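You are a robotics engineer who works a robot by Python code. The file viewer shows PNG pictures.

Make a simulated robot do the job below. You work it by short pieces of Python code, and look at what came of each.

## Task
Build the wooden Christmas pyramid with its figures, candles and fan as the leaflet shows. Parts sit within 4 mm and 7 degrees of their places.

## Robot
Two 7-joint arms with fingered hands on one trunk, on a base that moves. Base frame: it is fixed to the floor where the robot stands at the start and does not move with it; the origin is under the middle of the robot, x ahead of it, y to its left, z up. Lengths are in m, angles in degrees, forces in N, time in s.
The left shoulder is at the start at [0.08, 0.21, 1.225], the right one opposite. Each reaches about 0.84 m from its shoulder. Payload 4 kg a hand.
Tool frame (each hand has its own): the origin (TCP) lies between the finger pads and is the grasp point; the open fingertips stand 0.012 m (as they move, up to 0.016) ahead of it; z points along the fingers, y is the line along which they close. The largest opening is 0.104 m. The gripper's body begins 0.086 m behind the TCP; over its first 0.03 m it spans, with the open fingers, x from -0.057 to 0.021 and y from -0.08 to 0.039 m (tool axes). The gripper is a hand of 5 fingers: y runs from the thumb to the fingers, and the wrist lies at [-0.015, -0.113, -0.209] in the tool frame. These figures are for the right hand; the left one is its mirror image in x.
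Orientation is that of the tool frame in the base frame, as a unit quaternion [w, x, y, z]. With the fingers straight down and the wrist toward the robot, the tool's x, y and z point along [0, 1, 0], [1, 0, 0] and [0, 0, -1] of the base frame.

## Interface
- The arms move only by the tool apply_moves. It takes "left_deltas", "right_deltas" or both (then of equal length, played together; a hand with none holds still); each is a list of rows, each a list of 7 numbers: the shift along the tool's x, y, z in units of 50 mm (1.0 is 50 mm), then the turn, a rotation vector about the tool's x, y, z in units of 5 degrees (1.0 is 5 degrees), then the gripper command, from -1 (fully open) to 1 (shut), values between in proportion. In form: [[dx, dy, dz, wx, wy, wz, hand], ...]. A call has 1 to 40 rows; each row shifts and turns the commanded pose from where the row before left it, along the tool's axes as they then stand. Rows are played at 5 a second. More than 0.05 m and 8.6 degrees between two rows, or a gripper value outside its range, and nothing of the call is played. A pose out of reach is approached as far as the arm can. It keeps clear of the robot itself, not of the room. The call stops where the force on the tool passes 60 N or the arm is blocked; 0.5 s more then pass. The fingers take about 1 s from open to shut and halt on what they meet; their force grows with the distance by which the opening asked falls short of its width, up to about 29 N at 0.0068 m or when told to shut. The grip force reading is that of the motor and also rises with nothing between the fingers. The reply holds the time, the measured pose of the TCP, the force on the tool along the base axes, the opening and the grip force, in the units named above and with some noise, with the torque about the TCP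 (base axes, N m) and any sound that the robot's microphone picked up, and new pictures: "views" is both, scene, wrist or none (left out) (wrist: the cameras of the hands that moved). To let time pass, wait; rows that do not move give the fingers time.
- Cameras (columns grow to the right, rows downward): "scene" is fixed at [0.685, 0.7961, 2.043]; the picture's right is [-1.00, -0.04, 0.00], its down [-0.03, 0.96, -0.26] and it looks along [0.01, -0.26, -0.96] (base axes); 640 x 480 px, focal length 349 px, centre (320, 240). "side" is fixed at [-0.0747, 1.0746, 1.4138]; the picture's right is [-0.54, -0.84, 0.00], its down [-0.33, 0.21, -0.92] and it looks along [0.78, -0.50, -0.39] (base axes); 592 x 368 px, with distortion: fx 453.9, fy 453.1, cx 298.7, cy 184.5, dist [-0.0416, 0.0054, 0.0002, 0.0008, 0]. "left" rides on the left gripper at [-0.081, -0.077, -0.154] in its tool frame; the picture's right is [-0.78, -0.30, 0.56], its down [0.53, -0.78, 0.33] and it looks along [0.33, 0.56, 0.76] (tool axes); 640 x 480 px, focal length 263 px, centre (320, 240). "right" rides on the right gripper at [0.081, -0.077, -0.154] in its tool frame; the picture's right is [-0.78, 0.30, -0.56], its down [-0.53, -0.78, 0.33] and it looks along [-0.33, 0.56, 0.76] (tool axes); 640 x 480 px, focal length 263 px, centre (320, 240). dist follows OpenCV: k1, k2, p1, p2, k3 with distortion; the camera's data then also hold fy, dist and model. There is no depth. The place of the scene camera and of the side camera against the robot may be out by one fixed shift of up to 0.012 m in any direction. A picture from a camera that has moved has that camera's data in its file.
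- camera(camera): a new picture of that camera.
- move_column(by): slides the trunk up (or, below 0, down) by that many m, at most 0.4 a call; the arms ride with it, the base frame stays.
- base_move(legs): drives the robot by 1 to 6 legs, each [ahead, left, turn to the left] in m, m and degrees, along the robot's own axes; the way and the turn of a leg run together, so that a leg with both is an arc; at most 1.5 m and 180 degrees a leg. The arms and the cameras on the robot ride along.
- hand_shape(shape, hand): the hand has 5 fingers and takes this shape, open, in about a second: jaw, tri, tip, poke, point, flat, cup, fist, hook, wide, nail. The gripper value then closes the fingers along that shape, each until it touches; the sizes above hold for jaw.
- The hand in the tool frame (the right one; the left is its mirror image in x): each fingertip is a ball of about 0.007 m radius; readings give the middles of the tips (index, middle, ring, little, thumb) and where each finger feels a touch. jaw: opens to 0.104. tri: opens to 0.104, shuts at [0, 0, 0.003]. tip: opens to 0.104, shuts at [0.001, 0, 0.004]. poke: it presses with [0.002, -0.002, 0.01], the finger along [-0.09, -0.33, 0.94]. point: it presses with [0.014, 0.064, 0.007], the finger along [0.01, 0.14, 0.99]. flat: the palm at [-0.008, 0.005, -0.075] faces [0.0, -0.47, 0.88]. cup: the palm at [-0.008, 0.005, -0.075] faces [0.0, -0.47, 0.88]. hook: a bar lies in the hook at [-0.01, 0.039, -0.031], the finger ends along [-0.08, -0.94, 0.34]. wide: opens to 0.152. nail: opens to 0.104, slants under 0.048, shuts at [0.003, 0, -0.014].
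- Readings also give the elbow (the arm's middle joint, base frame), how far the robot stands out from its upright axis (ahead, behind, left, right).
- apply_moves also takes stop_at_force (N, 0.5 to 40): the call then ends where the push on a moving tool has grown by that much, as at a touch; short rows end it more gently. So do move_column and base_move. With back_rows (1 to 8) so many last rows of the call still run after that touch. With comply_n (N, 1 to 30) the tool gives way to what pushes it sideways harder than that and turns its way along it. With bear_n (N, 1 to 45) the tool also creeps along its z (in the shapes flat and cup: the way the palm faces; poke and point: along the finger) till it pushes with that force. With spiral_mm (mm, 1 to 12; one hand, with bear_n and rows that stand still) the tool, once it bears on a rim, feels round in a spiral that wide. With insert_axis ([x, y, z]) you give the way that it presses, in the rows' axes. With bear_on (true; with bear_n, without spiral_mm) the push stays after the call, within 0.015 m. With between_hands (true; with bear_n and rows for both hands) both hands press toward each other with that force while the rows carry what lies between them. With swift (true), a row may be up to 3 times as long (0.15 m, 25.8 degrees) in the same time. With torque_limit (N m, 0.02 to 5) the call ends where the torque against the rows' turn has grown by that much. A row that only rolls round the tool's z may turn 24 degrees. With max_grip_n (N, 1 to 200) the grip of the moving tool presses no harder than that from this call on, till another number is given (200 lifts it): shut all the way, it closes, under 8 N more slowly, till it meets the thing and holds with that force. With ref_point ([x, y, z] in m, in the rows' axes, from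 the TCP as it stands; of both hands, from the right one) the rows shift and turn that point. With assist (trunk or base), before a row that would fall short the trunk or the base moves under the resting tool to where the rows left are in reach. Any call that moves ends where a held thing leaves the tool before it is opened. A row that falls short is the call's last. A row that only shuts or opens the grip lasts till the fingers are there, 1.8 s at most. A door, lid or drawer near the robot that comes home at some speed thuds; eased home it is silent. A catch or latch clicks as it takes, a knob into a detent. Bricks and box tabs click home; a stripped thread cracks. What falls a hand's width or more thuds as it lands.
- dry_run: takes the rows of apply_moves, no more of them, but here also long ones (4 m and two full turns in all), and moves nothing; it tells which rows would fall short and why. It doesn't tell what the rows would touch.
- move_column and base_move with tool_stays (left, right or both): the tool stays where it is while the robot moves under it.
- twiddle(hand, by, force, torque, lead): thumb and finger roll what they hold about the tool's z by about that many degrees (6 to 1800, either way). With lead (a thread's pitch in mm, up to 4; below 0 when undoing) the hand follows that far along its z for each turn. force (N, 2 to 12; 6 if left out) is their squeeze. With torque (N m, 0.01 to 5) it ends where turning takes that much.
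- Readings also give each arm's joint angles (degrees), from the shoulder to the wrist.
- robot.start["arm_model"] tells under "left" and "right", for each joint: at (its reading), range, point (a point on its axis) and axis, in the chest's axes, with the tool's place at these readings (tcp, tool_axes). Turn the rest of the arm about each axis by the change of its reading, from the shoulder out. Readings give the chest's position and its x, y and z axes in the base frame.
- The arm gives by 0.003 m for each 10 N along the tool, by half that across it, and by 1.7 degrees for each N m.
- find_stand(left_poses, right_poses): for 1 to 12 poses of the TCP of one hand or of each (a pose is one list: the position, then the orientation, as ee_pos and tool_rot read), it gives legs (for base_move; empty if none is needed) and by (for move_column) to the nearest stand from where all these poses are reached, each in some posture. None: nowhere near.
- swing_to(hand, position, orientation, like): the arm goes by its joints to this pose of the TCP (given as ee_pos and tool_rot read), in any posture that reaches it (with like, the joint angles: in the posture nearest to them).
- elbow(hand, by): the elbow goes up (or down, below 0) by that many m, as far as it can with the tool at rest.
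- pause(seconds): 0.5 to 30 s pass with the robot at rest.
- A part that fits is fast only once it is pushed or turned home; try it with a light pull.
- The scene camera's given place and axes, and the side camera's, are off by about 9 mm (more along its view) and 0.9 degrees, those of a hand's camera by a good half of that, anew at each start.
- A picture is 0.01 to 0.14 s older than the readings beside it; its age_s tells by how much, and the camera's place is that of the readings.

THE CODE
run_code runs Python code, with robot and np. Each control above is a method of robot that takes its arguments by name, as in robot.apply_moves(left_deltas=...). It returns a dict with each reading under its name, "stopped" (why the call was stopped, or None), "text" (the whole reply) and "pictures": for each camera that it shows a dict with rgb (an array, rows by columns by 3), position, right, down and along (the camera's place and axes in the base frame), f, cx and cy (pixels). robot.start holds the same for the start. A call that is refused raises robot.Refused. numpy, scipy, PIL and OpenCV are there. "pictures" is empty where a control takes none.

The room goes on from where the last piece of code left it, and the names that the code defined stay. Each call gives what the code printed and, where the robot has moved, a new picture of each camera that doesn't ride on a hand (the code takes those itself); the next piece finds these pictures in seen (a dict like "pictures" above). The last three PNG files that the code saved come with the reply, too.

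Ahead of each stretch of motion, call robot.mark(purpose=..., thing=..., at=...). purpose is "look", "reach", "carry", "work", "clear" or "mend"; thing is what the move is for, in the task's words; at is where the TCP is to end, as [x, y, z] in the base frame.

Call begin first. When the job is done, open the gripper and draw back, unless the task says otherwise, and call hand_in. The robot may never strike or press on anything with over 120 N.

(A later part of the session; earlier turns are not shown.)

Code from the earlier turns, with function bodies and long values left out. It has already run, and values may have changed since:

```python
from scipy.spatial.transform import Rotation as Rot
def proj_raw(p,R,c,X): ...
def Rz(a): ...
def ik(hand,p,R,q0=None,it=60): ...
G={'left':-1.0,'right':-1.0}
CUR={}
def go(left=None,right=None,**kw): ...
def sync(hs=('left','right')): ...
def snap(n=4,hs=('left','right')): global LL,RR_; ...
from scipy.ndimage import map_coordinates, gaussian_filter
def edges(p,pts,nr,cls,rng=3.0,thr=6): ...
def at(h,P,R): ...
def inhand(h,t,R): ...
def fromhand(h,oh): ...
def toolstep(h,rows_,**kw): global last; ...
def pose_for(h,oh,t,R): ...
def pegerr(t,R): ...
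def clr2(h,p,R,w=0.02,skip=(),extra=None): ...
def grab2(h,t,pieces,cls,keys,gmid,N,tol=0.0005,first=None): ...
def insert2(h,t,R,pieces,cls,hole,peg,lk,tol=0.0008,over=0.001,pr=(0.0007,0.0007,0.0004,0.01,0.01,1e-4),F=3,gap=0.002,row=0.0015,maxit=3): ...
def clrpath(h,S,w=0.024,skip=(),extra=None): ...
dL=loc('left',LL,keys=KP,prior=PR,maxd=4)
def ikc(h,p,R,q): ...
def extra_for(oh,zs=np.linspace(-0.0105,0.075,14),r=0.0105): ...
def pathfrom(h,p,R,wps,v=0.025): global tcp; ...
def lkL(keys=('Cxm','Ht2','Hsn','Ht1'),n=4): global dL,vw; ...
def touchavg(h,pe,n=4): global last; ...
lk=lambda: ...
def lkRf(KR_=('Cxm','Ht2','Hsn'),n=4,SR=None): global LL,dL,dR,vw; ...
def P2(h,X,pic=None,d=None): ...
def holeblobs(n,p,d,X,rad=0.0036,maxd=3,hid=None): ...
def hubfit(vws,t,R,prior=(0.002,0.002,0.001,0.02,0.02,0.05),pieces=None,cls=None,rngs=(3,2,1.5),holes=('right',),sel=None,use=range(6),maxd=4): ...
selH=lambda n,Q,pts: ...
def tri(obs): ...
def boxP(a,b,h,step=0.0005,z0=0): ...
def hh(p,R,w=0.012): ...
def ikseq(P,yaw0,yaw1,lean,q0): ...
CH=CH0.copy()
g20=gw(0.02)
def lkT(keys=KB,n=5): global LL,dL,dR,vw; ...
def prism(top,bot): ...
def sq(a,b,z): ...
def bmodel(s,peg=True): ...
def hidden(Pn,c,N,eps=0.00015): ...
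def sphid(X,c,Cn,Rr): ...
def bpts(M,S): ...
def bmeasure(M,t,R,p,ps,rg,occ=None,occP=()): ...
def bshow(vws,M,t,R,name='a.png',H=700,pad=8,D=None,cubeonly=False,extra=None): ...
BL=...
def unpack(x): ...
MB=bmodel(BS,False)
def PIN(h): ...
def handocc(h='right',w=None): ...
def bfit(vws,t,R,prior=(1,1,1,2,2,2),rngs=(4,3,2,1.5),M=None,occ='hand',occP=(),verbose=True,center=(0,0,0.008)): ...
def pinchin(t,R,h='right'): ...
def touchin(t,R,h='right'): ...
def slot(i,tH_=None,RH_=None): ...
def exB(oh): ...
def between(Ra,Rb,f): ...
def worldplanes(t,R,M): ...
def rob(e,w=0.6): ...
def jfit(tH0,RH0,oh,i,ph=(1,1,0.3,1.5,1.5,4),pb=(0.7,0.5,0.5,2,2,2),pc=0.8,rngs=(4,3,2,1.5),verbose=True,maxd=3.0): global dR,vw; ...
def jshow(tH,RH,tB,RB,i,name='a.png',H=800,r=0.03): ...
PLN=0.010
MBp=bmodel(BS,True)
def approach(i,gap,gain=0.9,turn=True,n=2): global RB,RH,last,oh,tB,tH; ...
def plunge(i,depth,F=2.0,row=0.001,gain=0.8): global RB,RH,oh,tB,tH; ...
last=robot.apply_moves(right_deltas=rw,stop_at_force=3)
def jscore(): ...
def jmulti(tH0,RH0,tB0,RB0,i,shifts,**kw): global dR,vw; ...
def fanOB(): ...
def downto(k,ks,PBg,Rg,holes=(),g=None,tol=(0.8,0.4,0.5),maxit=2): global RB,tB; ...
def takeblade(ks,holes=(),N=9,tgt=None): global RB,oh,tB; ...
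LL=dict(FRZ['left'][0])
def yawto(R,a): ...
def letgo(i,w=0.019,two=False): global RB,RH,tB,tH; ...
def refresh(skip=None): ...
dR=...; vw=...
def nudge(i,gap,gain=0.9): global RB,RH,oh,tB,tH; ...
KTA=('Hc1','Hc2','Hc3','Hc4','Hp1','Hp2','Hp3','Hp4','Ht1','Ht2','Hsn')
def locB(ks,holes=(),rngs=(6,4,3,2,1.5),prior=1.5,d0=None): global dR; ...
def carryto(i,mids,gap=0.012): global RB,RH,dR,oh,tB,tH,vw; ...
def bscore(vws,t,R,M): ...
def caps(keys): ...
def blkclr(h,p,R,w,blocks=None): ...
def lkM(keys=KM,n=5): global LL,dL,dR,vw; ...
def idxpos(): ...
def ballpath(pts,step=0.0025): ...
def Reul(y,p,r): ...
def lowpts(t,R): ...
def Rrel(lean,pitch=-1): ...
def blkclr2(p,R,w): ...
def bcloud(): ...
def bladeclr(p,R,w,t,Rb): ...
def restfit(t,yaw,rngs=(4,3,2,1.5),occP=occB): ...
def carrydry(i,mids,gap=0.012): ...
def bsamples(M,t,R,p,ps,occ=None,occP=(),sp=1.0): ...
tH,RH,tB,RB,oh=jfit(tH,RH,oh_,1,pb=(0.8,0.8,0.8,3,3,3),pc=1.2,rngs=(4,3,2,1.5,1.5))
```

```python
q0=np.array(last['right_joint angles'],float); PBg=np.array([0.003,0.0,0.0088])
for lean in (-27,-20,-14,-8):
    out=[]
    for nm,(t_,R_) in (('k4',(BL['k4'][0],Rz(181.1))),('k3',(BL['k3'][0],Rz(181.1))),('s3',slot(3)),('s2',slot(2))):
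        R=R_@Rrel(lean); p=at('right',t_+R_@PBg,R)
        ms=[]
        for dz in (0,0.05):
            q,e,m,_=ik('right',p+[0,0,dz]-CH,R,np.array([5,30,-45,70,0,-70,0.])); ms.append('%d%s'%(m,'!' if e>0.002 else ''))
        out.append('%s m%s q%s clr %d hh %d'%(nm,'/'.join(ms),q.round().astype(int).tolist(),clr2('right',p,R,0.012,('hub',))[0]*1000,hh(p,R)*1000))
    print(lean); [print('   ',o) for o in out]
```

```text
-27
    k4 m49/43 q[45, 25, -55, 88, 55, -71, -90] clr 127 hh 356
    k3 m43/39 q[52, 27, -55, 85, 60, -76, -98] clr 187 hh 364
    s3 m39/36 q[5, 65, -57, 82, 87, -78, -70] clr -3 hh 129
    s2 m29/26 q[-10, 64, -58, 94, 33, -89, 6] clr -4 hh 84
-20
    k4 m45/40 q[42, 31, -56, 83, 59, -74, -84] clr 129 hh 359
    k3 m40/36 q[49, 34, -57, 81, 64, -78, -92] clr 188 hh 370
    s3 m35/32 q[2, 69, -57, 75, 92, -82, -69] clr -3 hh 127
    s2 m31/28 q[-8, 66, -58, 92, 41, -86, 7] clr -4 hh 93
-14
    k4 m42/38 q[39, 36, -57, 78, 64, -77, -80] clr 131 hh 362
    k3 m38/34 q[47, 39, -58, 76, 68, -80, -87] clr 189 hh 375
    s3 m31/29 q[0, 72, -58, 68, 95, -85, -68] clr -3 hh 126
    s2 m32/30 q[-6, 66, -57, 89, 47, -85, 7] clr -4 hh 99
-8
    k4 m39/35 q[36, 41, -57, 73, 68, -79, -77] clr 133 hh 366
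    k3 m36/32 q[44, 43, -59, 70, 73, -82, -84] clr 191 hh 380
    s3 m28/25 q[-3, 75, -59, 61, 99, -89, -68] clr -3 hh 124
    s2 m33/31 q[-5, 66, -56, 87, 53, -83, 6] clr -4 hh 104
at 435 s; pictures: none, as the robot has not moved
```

```python
LN=-15; PBg=np.array([0.003,-0.0006,0.0087]); Rg=Rz(181.1)@Rrel(LN,-1.1)
def totray(k,Rg,dry=True,mids=((0.775,0.43,1.182,0.3),(0.80,0.31,1.165,0.7),(0.798,0.25,1.04,1.0))):
    sync(); p0,R0=CUR['right']; t_,R_=BL[k]; ph=at('right',t_+R_@PBg+[0,0,0.028],Rg); g0=G['right']
    wp=[(p0+RH[:,2]*0.022,R0,g0),(p0+RH[:,2]*0.045,R0,g0)]+[(np.array(m[:3]),between(R0,Rg,m[3]),g20) for m in mids]+[(ph,Rg,g20)]
    if dry:
        S=go(right=wp,v=0.035,w=7.5,blend=0.012,dry=True)['right']; clrpath('right',S,0.018,skip=('hub',)); print(min(hh(s[0],s[1]) for s in S)); print(np.array([s[0] for s in S[:6]])); return
    robot.mark(purpose='clear',thing='blade',at=(p0+RH[:,2]*0.045).round(4).tolist())
    go(right=wp[:2],v=0.015,blend=0.012)
    robot.mark(purpose='reach',thing='blade',at=(ph-[0,0,0.028]).round(4).tolist())
    go(right=wp[2:],v=0.035,w=7.5,blend=0.02); sync()
totray('k4',Rg)
print(KTA,g20)
```

```text
18 rows; every row is in reach
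right fingertips at the last pose, as now bent (base frame): [[0.795, 0.254, 0.944], [0.788, 0.235, 1.002], [0.803, 0.232, 1.012], [0.813, 0.231, 1.021], [0.795, 0.225, 0.945]]
right [(4, 'bl0+1'), (32, 'bl0+1'), (38, 'bl5+1'), (40, 'bl4+1'), (40, 'bl4+1'), (40, 'bl4+1'), (45, 'bl4+1'), (54, 'bl4+1'), (68, 'bl4+1'), (85, 'bl4+1'), (88, 'bl4+1'), (85, 'bl4+1'), (88, 'bl4+1'), (96, 'bl4+0'), (106, 'bl4+0'), (116, 'bl4+0'), (133, 'bl4+0'), (134, 'Cym')]
0.11526826627388846
[[0.7352 0.5276 1.1421]
 [0.7392 0.5233 1.1709]
 [0.749  0.498  1.175 ]
 [0.7591 0.4716 1.1777]
 [0.7692 0.4452 1.1804]
 [0.7772 0.4196 1.1805]]
('Hc1', 'Hc2', 'Hc3', 'Hc4', 'Hp1', 'Hp2', 'Hp3', 'Hp4', 'Ht1', 'Ht2', 'Hsn') 0.6153846153846154
at 435 s; pictures: scene, side
```

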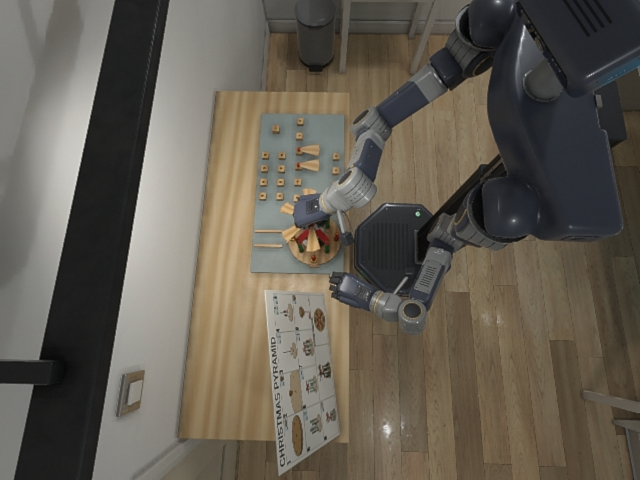

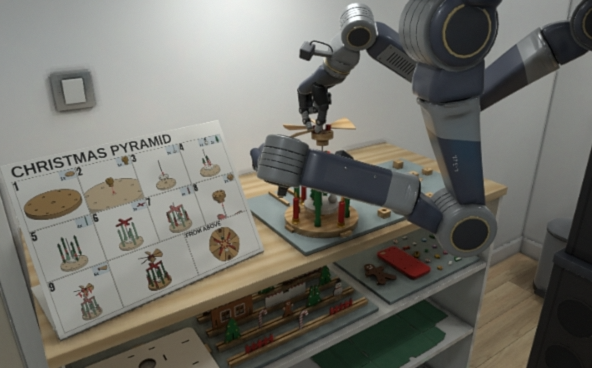

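```python
def totray(k,Rg,side=0.0,mids=((0.775,0.43,1.182,0.3),(0.80,0.31,1.165,0.7),(0.798,0.25,1.04,1.0)),dry=False):
    sync(); p0,R0=CUR['right']; t_,R_=BL[k]; ph=at('right',t_+R_@PBg+[0,0,0.028],Rg); g0=G['right']; sd=RB[:,1]*side
    w1=[(p0+sd+RH[:,2]*0.004,R0,g0),(p0+sd+RH[:,2]*0.02,R0,g0),(p0+sd+RH[:,2]*0.04,R0,g0)]; w2=[(np.array(m[:3]),between(R0,Rg,m[3]),g20) for m in mids]+[(ph,Rg,g20)]
    if dry:
        S=go(right=w1+w2,v=0.035,w=7.5,blend=0.012,dry=True)['right']; clrpath('right',S,0.018,skip=('hub',)); print(min(hh(s[0],s[1]) for s in S)); return
    robot.mark(purpose='clear',thing='blade',at=w1[-1][0].round(4).tolist())
    go(right=w1,v=0.012,blend=0.003)
    robot.mark(purpose='reach',thing='blade',at=(ph-[0,0,0.028]).round(4).tolist())
    go(right=w2,v=0.035,w=7.5,blend=0.02); sync()
totray('k4',Rg,side=0.0013)
snap(5,('right',)); tB,RB=locB(['k4','k3'],KTA); pinchin(tB,RB); bshow(vw[1:],MB,tB,RB,pad=40)
```

```text
right t 436.4 p [0.7363 0.5267 1.1677] F [0.4, -0.1, -0.2] T [0.03, -0.03, 0.01] w 0.0165 gf 0.0 q [ -31   61  -37   77    6 -108   55]
  > right joints allow a turn about the tool's z of: [20.0, -150.0]
right t 440.6 p [0.7955 0.2397 0.9469] F [-0.5, -0.6, -0.1] T [0.0, 0.05, -0.03] w 0.019 gf 0.0 q [ 29  28 -38  77  53 -81 -88]
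  > right joints allow a turn about the tool's z of: [260.0, -130.0]
locB shift [-1.18 -0.67 -0.48] sd [0.06 0.1  0.21] n [105, 140] ['Ht1', 'Ht2', 'Hsn'] turns [-0.2  0.2  0.1 -0.7  0.3  0. ]
pinch in blade (out, side, up) mm [ 2.82 -0.05 35.47] pinch axis [ 0.005 -1.     0.016]
at 441 s; pictures: scene, side, a.png
```

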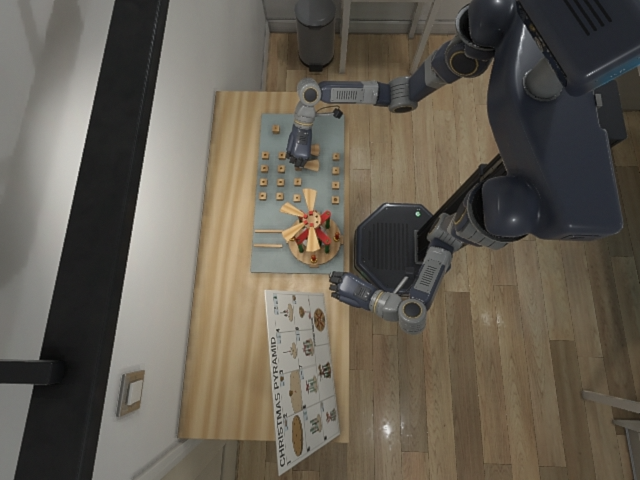

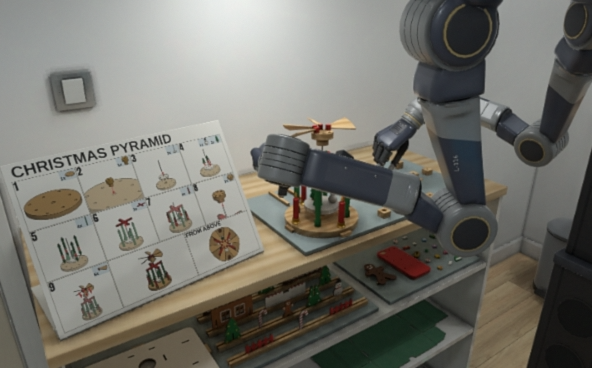

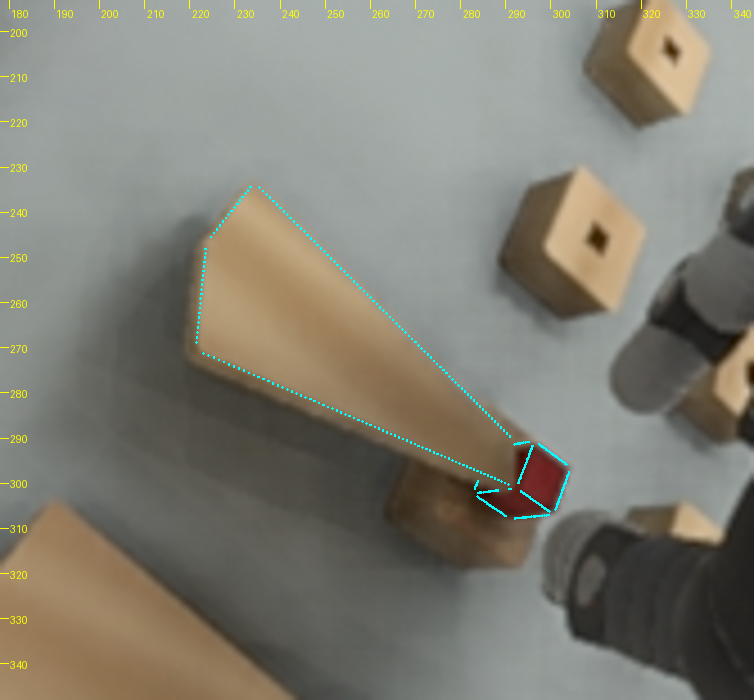

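```python
downto('k4',['k4','k3'],PBg,Rg,KTA,tol=(0.7,0.45,0.5))
```

```text
right t 441.8 p [0.7947 0.2404 0.919 ] F [0.1, 0.8, -0.4] T [-0.01, 0.0, 0.03] w 0.019 gf 0.1 q [ 28  26 -38  73  53 -78 -92]
  > right joints allow a turn about the tool's z of: [250.0, -130.0]
locB shift [ 0.16 -0.17  0.35] sd [0.05 0.08 0.16] n [104, 165] ['Ht1', 'Ht2', 'Hsn'] turns [-0.1  0.2  0.2 -0.9  0.3  0.1]
pinch in blade (out, side, up) mm [ 3.59 -1.18  8.4 ] pinch axis [ 0.003 -1.     0.019]
right t 442.5 p [0.7968 0.2405 0.9199] F [-0.7, -0.3, -0.1] T [-0.03, -0.01, -0.01] w 0.014 gf 0.1 q [ 28  26 -38  73  53 -78 -92]
  > right joints allow a turn about the tool's z of: [250.0, -130.0]
locB shift [-1.02 -1.26  0.24] sd [0.07 0.13 0.17] n [100, 164] ['Ht2', 'Hsn'] turns [-0.6 -0.2  0.6 -0.8  0.3  0.1]
pinch in blade (out, side, up) mm [ 2.7  -0.26  9.13] pinch axis [-0.003 -1.     0.01 ]
at 443 s; pictures: scene, side, a.png
```

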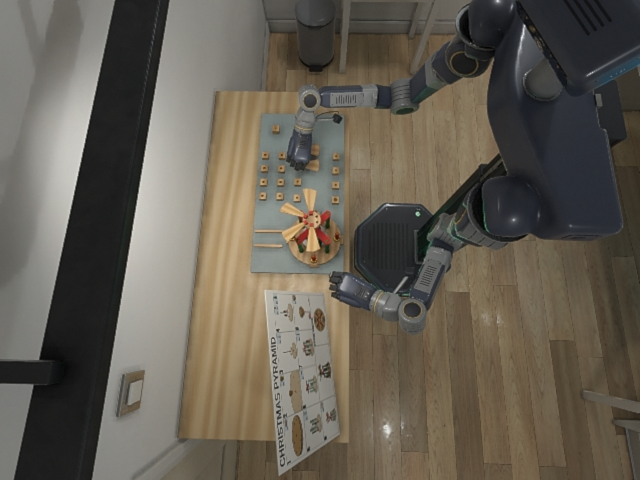

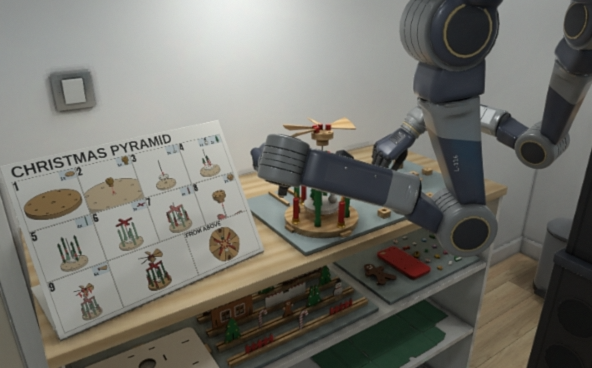

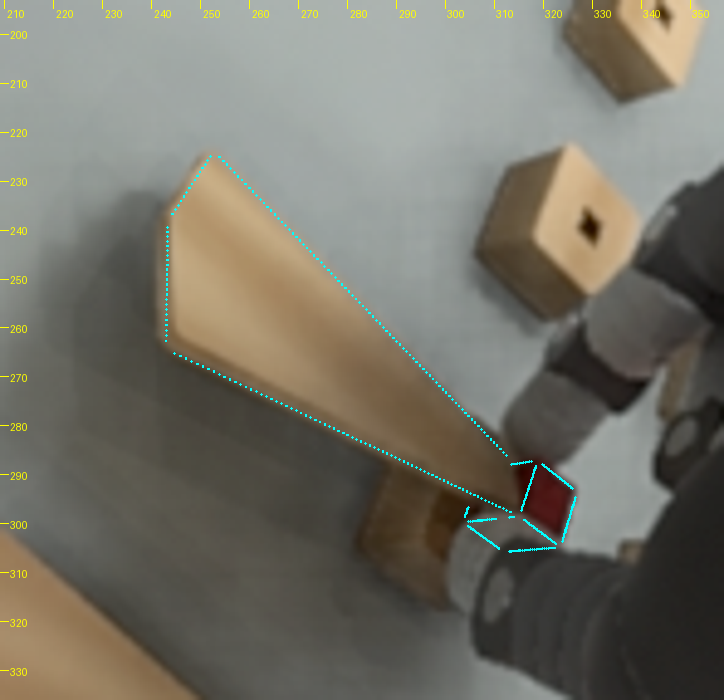

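```python
t_,R_=bfit(vw[1:],tB,RB,prior=(0.4,0.4,0.3,3,3,3),rngs=(4,3,2,1.5),center=(0,0,-0.004)); pinchin(t_,R_)
print(np.array(last['right_fingertips'])[[0,4]],last.get('right_touch'))
bshow(vw[1:],MB,t_,R_,pad=14,D=bfit.D,H=950)
```

```text
blade t [0.7998 0.2391 0.9079] yaw/pitch/roll [-177.44    1.36   -0.45] dx [ 0.2  -0.19  0.05  0.11 -1.06  0.85] sd [0.28 0.22 0.23 0.34 0.39 0.32] n [(24, 76, 0)]
pinch in blade (out, side, up) mm [ 2.74 -0.09  9.03] pinch axis [-0.018 -1.     0.012]
[[ 0.0017  0.0114  0.0039]
 [ 0.0005 -0.0116  0.0019]] None
at 443 s; pictures: a.png
```

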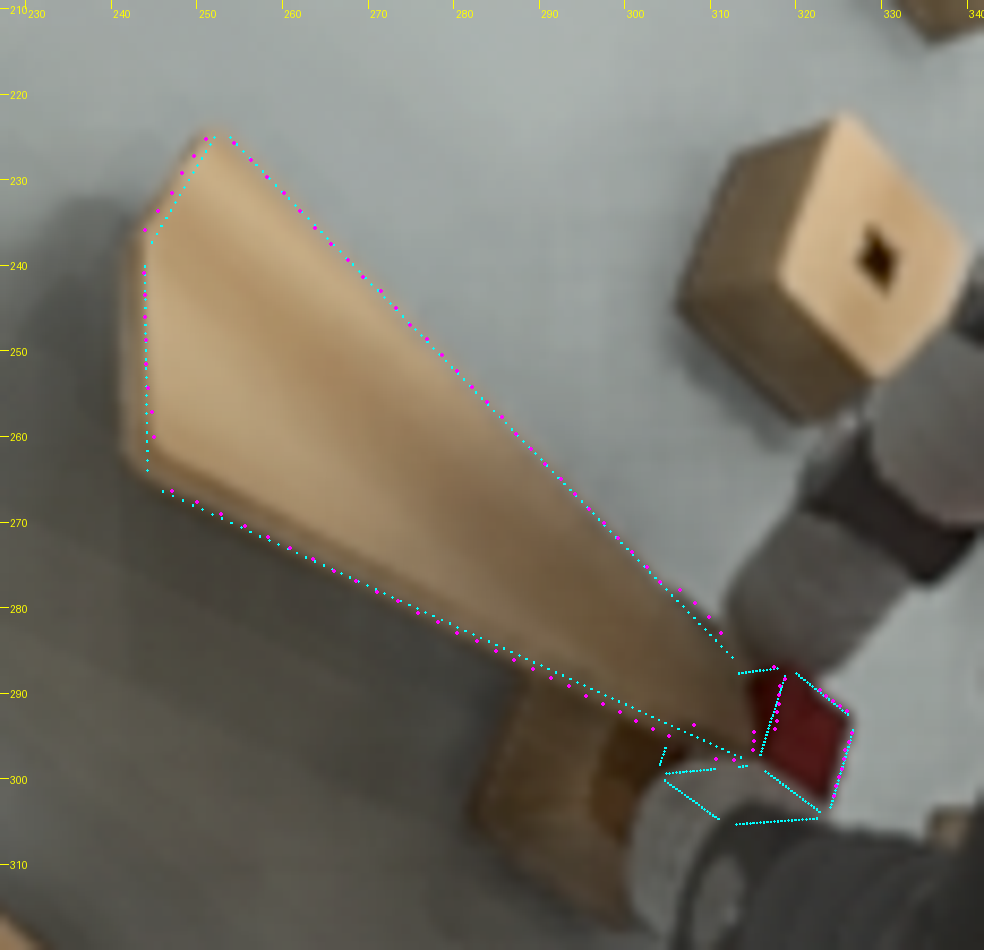

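```python
bmeasure_old=bmeasure
def bandedges(p,pts,nr,bw,rng):
    img=p['rgb'].astype(float); img=255*(img/255)**0.6; s=np.arange(-rng,rng+0.01,0.125)
    def gr(o):
        C=[np.stack([map_coordinates(img[...,k],[(pts[:,1:2]+nr[:,1:2]*(o+e))-0.5,(pts[:,0:1]+nr[:,0:1]*(o+e))-0.5],order=3,mode='nearest') for k in range(3)],-1) for e in (-0.5,0.5)]
        return C[1]-C[0]
    d1=gr(s[None,:]+0*bw[:,None]); d2=gr(s[None,:]+bw[:,None])
    g1=np.maximum(-d1.sum(2)/1.73,0.01); g2=np.linalg.norm(d2,axis=2)
    sc=(np.sqrt(g1*(g2+4)))*np.exp(-0.5*(s/(1.5*rng))**2); j=sc.argmax(1); i=np.arange(len(pts))
    return s[j],(g1[i,j]>4)&(j>0)&(j<len(s)-1)
def bmeasure(M,t,R,p,ps,rg,occ=None,occP=()):
    S=bsamples(M,t,R,p,ps,occ,occP)
    if len(S)==0: return S,np.zeros((0,2))
    uv=proj_raw(p,*ps,t+bpts(M,S)@R.T); nr=S[:,4:6]; off=np.zeros(len(S)); good=np.zeros(len(S),bool); bw=np.zeros(len(S))
    v=(S[:,0]==1)&(S[:,6]==0)
    if v.any(): S2=S[v].copy(); S2[:,1:3]+=5; bw[v]=((proj_raw(p,*ps,t+bpts(M,S2)@R.T)-uv[v])*nr[v]).sum(1)
    band=bw>1.4
    for m,cls,thr in (((S[:,0]==0)&(S[:,6]==1),'red',6),(S[:,0]==2,None,8),((S[:,0]==0)&(S[:,6]==0),None,8),((S[:,0]==1)&~band,None,8)):
        if m.any(): off[m],good[m]=edges(p,uv[m],nr[m],cls,rg,thr)
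    if band.any(): off[band],good[band]=bandedges(p,uv[band],nr[band],bw[band],rg)
    good&=np.abs(off)<rg
    return S[good],(uv+nr*off[:,None])[good]
t_,R_=bfit(vw[1:],tB,RB,prior=(0.4,0.4,0.3,3,3,3),rngs=(5,4,3,2,1.5),center=(0,0,-0.004)); pinchin(t_,R_)
bshow(vw[1:],MB,t_,R_,pad=14,D=bfit.D,H=950)
```

```text
blade t [0.7999 0.2391 0.908 ] yaw/pitch/roll [-179.07    2.93    2.21] dx [-0.01  0.04  0.07  2.83  0.5  -0.77] sd [0.26 0.19 0.23 0.27 0.36 0.26] n [(31, 75, 0)]
pinch in blade (out, side, up) mm [2.6  0.39 9.08] pinch axis [ 0.01  -0.998  0.06 ]
at 443 s; pictures: a.png
```

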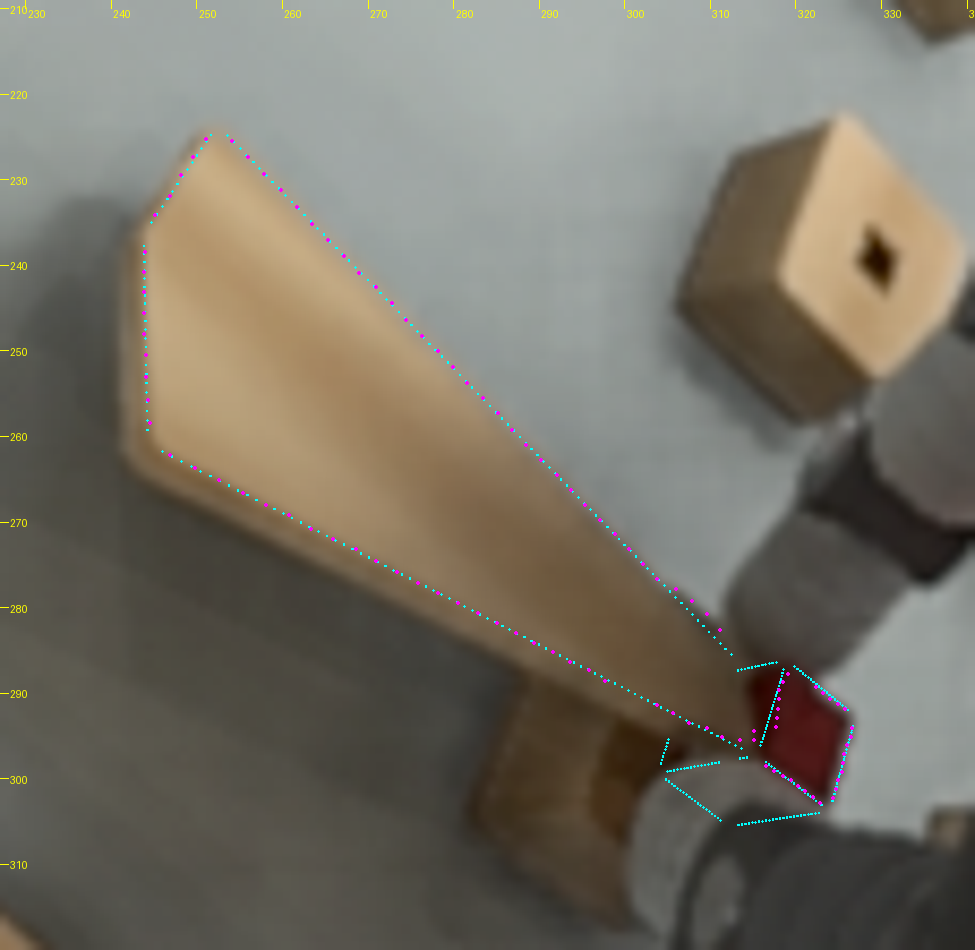

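```python
toolR=CUR['right'][1]
r=toolstep('right',[(toolR.T@(RB@np.array([0.0002,-0.0003,-0.0005])),G['right']),((0,0,0),1.0),((0,0,0),1.0)],max_grip_n=9)
d0=dR.copy(); snap(5,('right',)); _=locB(['k3'],KTA,rngs=(4,3,2,1.5),d0=d0)
tB,RB=bfit(vw[1:],*BL['k4'],prior=(0.4,0.5,0.3,3,2,2),rngs=(4,3,2,1.5),center=(0,0,-0.004)); pinchin(tB,RB); touchin(tB,RB); print(np.array(last['right_fingertips'])[[0,4]])
bshow(vw[1:],MB,tB,RB,pad=14,D=bfit.D,H=800)
```

```text
right t 444.0 p [0.7952 0.2406 0.9205] F [0.2, 1.0, -0.2] T [0.04, -0.04, 0.0] w 0.0039 gf 8.6 q [ 28  26 -38  73  53 -78 -92]
  > left_mean force: [-0.08, -0.07, -0.08]
  > right_mean force: [0.64, 0.48, 0.2]
  > right_touch: [[0.0005, 0.0062, 0.0049], -, -, -, [-0.0001, -0.0048, 0.0028]]
  > right joints allow a turn about the tool's z of: [250.0, -130.0]
locB shift [ 0.31 -0.6  -0.59] sd [0.05 0.09 0.17] n [158] ['Ht1', 'Ht2', 'Hsn'] turns [-1.  0.  0.]
blade t [0.7999 0.2391 0.9079] yaw/pitch/roll [-178.71    2.78    2.29] dx [0.02 0.06 0.05 2.28 0.19 0.19] sd [0.27 0.22 0.25 0.29 0.36 0.28] n [(11, 71, 0)]
pinch in blade (out, side, up) mm [ 2.88 -0.46  8.91] pinch axis [ 0.003 -0.998  0.061]
touch in blade [[3.3, -7.0, 7.7], [3.1, 4.1, 9.2]]
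[[ 0.0009  0.0087  0.0032]
 [-0.0009 -0.0112  0.003 ]]
at 444 s; pictures: scene, side, a.png
```

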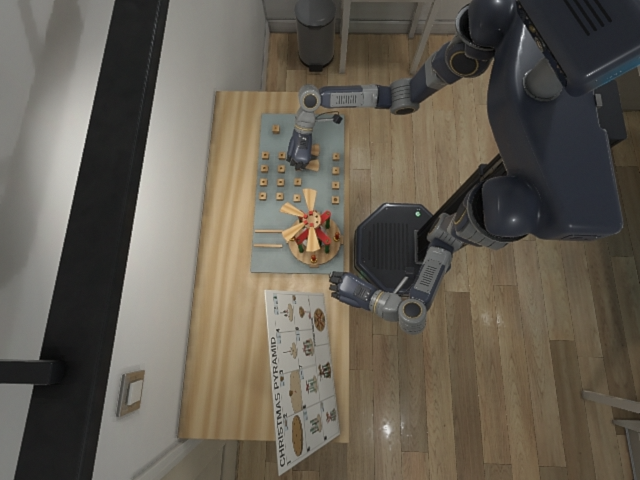

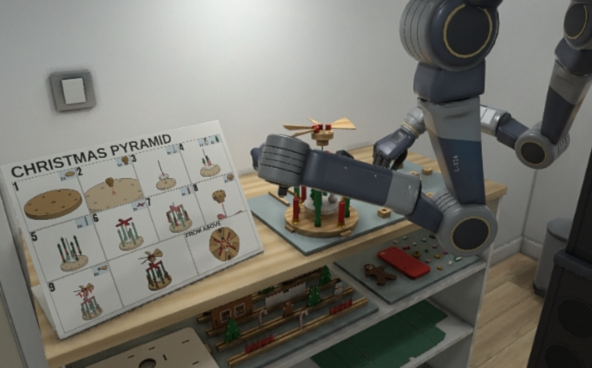

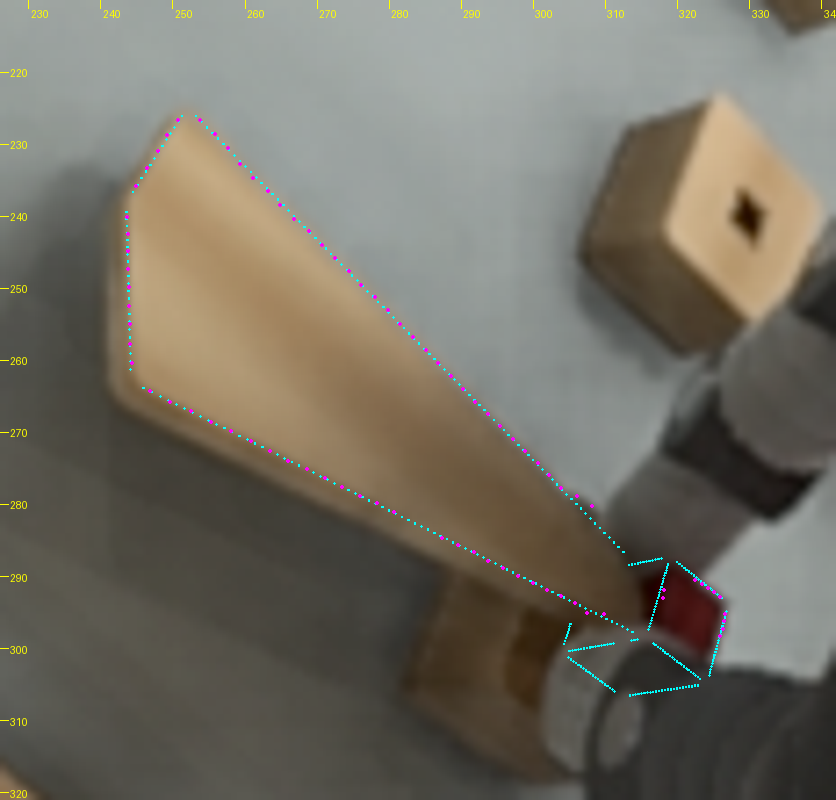

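```python
oh=inhand('right',tB,RB); sync(); p0,R0=CUR['right']
ts,Rs=slot(3); pP,RP=pose_for('right',oh,ts+Rs[:,2]*(PLN+0.012),Rs)
robot.mark(purpose='carry',thing='blade',at=pP.round(4).tolist())
r=go(right=[(p0+[0,0,0.028],R0,1)],v=0.012); sync()
def heldfit(name='a.png'):
    global tB,RB,oh,vw,dR
    snap(5,('right',)); dR=np.zeros(6); vw=[('left',LL,dL),('right',RR_,dR)]; tB,RB=fromhand('right',oh)
    tB,RB=bfit(vw[1:],tB,RB,prior=(0.3,0.3,0.3,2,2,1.5),rngs=(4,3,2,1.5),M=MBp); pinchin(tB,RB); touchin(tB,RB); print(np.array(last['right_fingertips'])[[0,4]])
    oh1=inhand('right',tB,RB); print('turn in hand',np.degrees(Rot.from_matrix(oh[1].T@oh1[1]).as_rotvec()).round(1)); oh=oh1
    bshow(vw[1:],MBp,tB,RB,pad=20,D=bfit.D,H=800,name=name)
heldfit()
mids=[((0.795,0.27,1.06),0.05),((0.785,0.31,1.175),0.35),((0.745,0.43,1.19),0.85)]
carrydry(3,mids)
```

```text
right t 445.2 p [0.7963 0.2399 0.9467] F [-0.7, 0.1, 0.4] T [0.02, 0.0, -0.02] w 0.0034 gf 9.2 q [ 29  28 -37  77  53 -81 -88]
  > right_touch: [[0.0008, 0.0036, 0.0038], -, -, -, [0.0, -0.0054, 0.0032]]
  > right joints allow a turn about the tool's z of: [260.0, -130.0]
blade t [0.8009 0.2388 0.9347] yaw/pitch/roll [-176.68    3.13    1.88] dx [-0.08  0.2  -0.03 -0.63  0.42  2.02] sd [0.2  0.18 0.23 0.29 0.34 0.26] n [(11, 69, 4)]
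pinch in blade (out, side, up) mm [ 2.93 -0.77  8.95] pinch axis [-0.032 -0.998  0.05 ]
touch in blade [[3.7, -4.7, 8.5], [3.3, 4.3, 8.9]]
[[ 0.0009  0.0087  0.0032]
 [-0.0009 -0.0112  0.003 ]]
turn in hand [-0.6  0.4  2. ]
17 rows; every row is in reach
right fingertips at the last pose, as now bent (base frame): [[0.714, 0.499, 1.146], [0.725, 0.483, 1.208], [0.74, 0.489, 1.216], [0.75, 0.494, 1.223], [0.727, 0.483, 1.145]]
right [(134, 'bl4+0'), (115, 'bl4+0'), (99, 'bl4+0'), (89, 'bl4+0'), (86, 'bl4+0'), (86, 'bl4+0'), (85, 'bl4+1'), (90, 'bl4+1'), (89, 'bl4+1'), (70, 'bl4+1'), (54, 'bl4+1'), (39, 'bl4+1'), (38, 'bl4+1'), (35, 'bl4+1'), (30, 'bl4+1'), (17, 'bl4-1'), (9, 'bl4-1')]
hand-hand 0.13181223134751238 pose [0.719  0.4906 1.148 ] tool z [ 0.05  0.18 -0.98]
[0.796 0.243 0.959] [ 32.  30. -43.  78.  56. -80. -85.] 0.0 35
[0.795 0.265 1.043] [ 33.  41. -51.  85.  64. -84. -71.] 0.0 31
[0.789 0.292 1.125] [ 32.  58. -58.  86.  81. -84. -62.] 0.0 31
[0.775 0.341 1.179] [ 26.  71. -61.  81.  95. -84. -61.] 0.0 31
[0.747 0.423 1.188] [ 12.  75. -63.  73. 102. -84. -65.] 0.0 31
[0.72  0.49  1.161] [  2.  73. -64.  66. 101. -81. -68.] 0.0 34
[0.719 0.491 1.148] [  2.  72. -64.  67. 100. -80. -69.] 0.0 35
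at 445 s; pictures: scene, side, a.png
```

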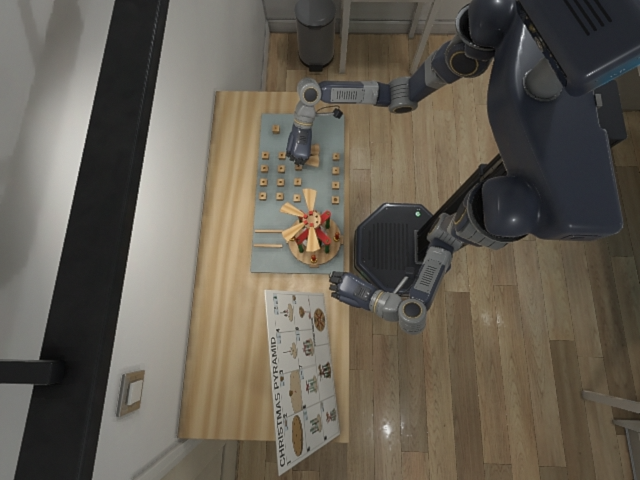

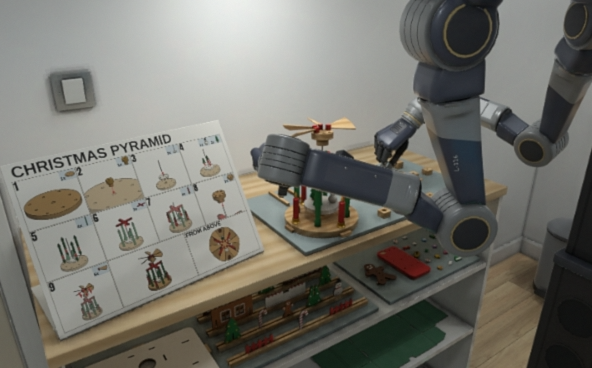

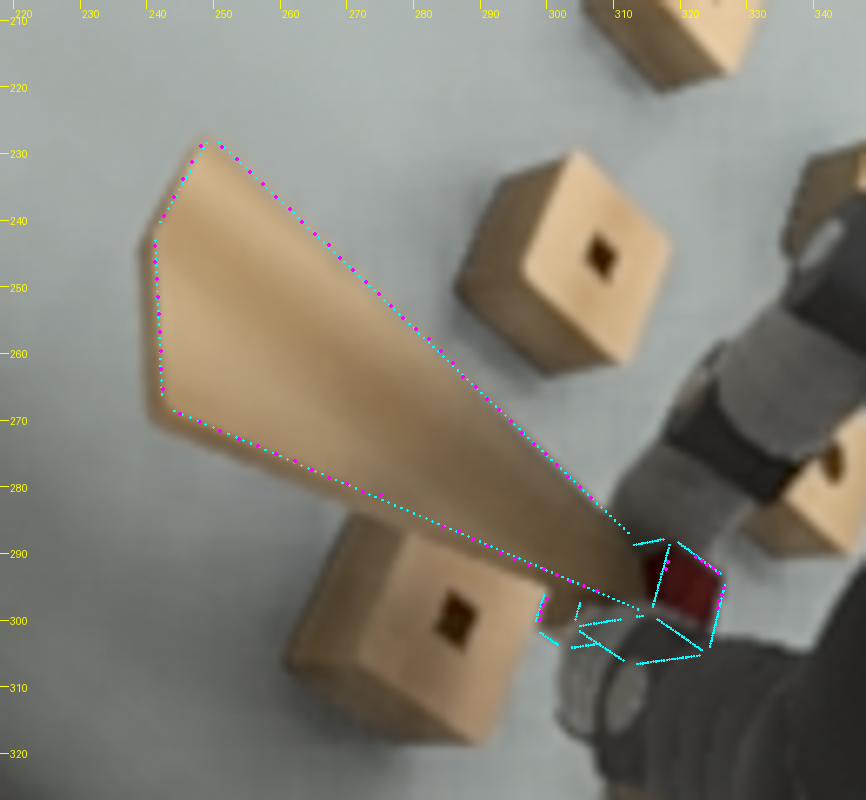

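```python
RH=Rz(-1.2)@RH
carryto(3,mids)
```

```text
17 rows; every row is in reach
right fingertips at the last pose, as now bent (base frame): [[0.714, 0.499, 1.146], [0.724, 0.484, 1.208], [0.74, 0.489, 1.216], [0.75, 0.494, 1.223], [0.726, 0.483, 1.145]]
right [(134, 'bl4+0'), (115, 'bl4+0'), (99, 'bl4+0'), (89, 'bl4+0'), (86, 'bl4+0'), (86, 'bl4+0'), (85, 'bl4+1'), (90, 'bl4+1'), (89, 'bl4+1'), (70, 'bl4+1'), (54, 'bl4+1'), (39, 'bl4+1'), (38, 'bl4+1'), (35, 'bl4+1'), (30, 'bl4+1'), (17, 'bl4-1'), (9, 'bl4-1')]
hand-hand 0.13105246213423563 pose [0.7188 0.4908 1.148 ]
right t 449.5 p [0.7188 0.4925 1.1473] F [0.5, 0.7, -0.1] T [-0.02, -0.02, 0.0] w 0.0054 gf 8.8 q [ -8  59 -36  69  76 -95 -67]
  > right_touch: [[0.0012, 0.0039, 0.0036], -, -, -, [0.0005, -0.0051, 0.0029]]
  > right joints allow a turn about the tool's z of: [140.0, -110.0]
None
right loc ['Pmp', 'Pmm', 'Ppm'] rms 0.8 sd tcp shift mm [-0.78 -1.42  1.82] rot [ 0.    0.01 -0.02]
hub [0.7328 0.5037 1.1125] tilt [ 5.4 -1. ] yaw 37.4 | cam [-0.52  0.79  0.44] | in hand [ 0.36  0.04  0.21  0.47 -0.05 -2.76] | n [88, 89] [92, 30] holes [3]
peg tip - hole (out, side, up) mm [ 1.13 -1.14 13.6 ] turn (roll,pitch,yaw) [ 0.5  0.2 -3.8] sd [0.2  0.25 0.2  0.72 0.46 1.11]
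pinch in blade (out, side, up) mm [ 2.61 -0.82  8.75] pinch axis [ 0.016 -0.998  0.058]
touch in blade [[4.0, -5.0, 8.5], [3.3, 4.0, 8.8]]
at 450 s; pictures: scene, side, a.png
```

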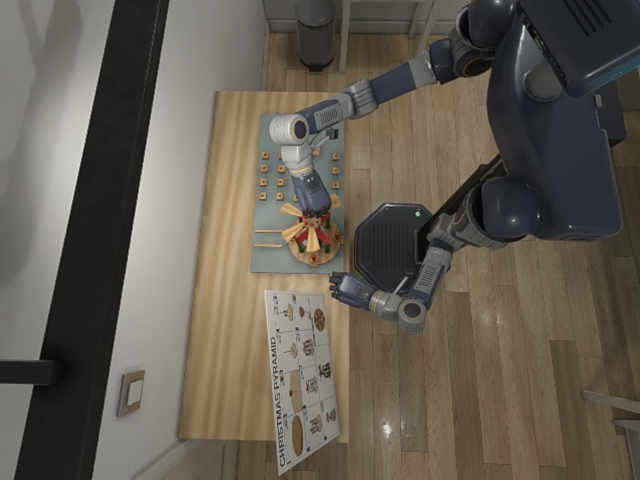

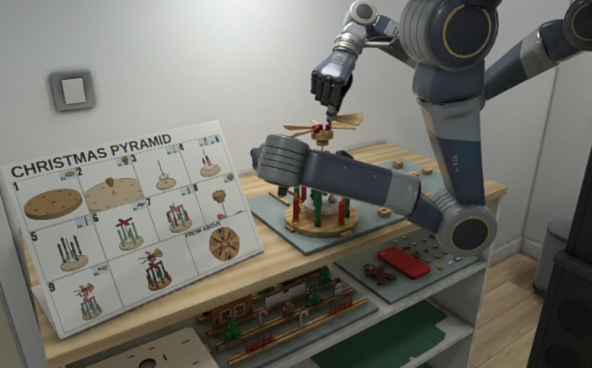

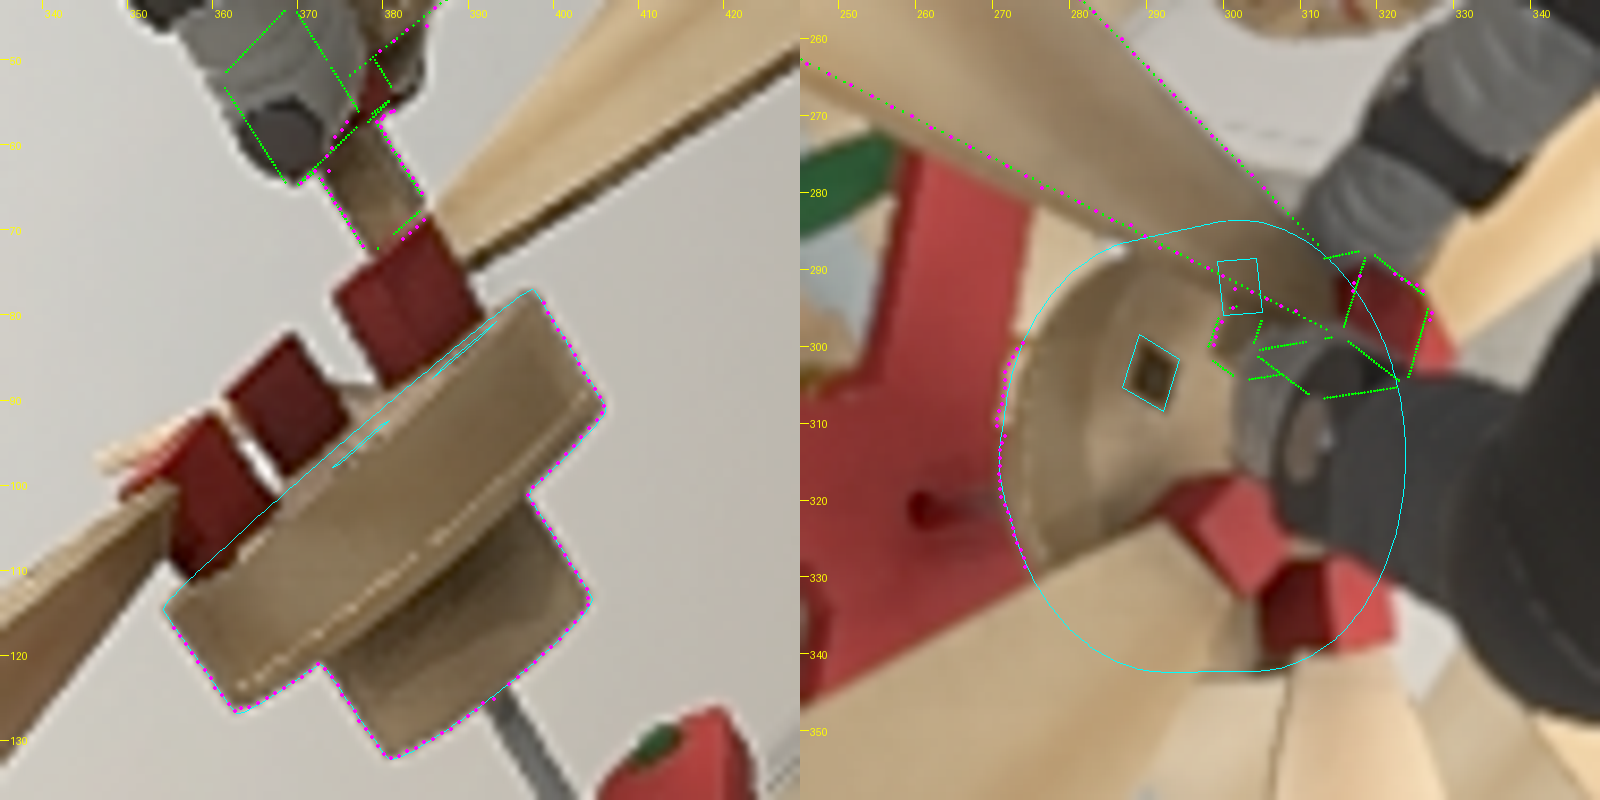

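```python
approach(3,0.0025,gain=1.0); jshow(tH,RH,tB,RB,3,r=0.025); pinchin(tB,RB); touchin(tB,RB)
```

```text
right t 450.3 p [0.7193 0.4915 1.1384] F [0.1, -0.9, 0.8] T [0.02, 0.02, 0.01] w 0.0054 gf 9.1 q [ -9  59 -36  65  77 -96 -73]
  > right_touch: [[0.0015, 0.0034, 0.0041], -, -, -, [-0.0001, -0.0058, 0.0031]]
  > right joints allow a turn about the tool's z of: [150.0, -100.0]
right loc ['Pmm', 'Ppm'] rms 0.4 sd tcp shift mm [-0.27 -1.25 -0.35] rot [-0.    0.   -0.01]
hub [0.7329 0.5039 1.1126] tilt [ 5.6 -1.2] yaw 37.4 | cam [0.68 1.14 0.31] | in hand [-0.26 -0.01 -0.24 -0.1  -0.02  1.64] | n [96, 82] [93, 32] holes []
peg tip - hole (out, side, up) mm [-1.07  0.79  2.33] turn (roll,pitch,yaw) [-0.1  0.   1.8] sd [0.3  0.69 0.19 0.61 0.41 1.12]
pinch in blade (out, side, up) mm [ 2.84 -0.81  9.  ] pinch axis [-0.013 -0.998  0.056]
touch in blade [[4.3, -4.6, 8.2], [3.1, 4.7, 9.0]]
at 450 s; pictures: scene, side, a.png
```

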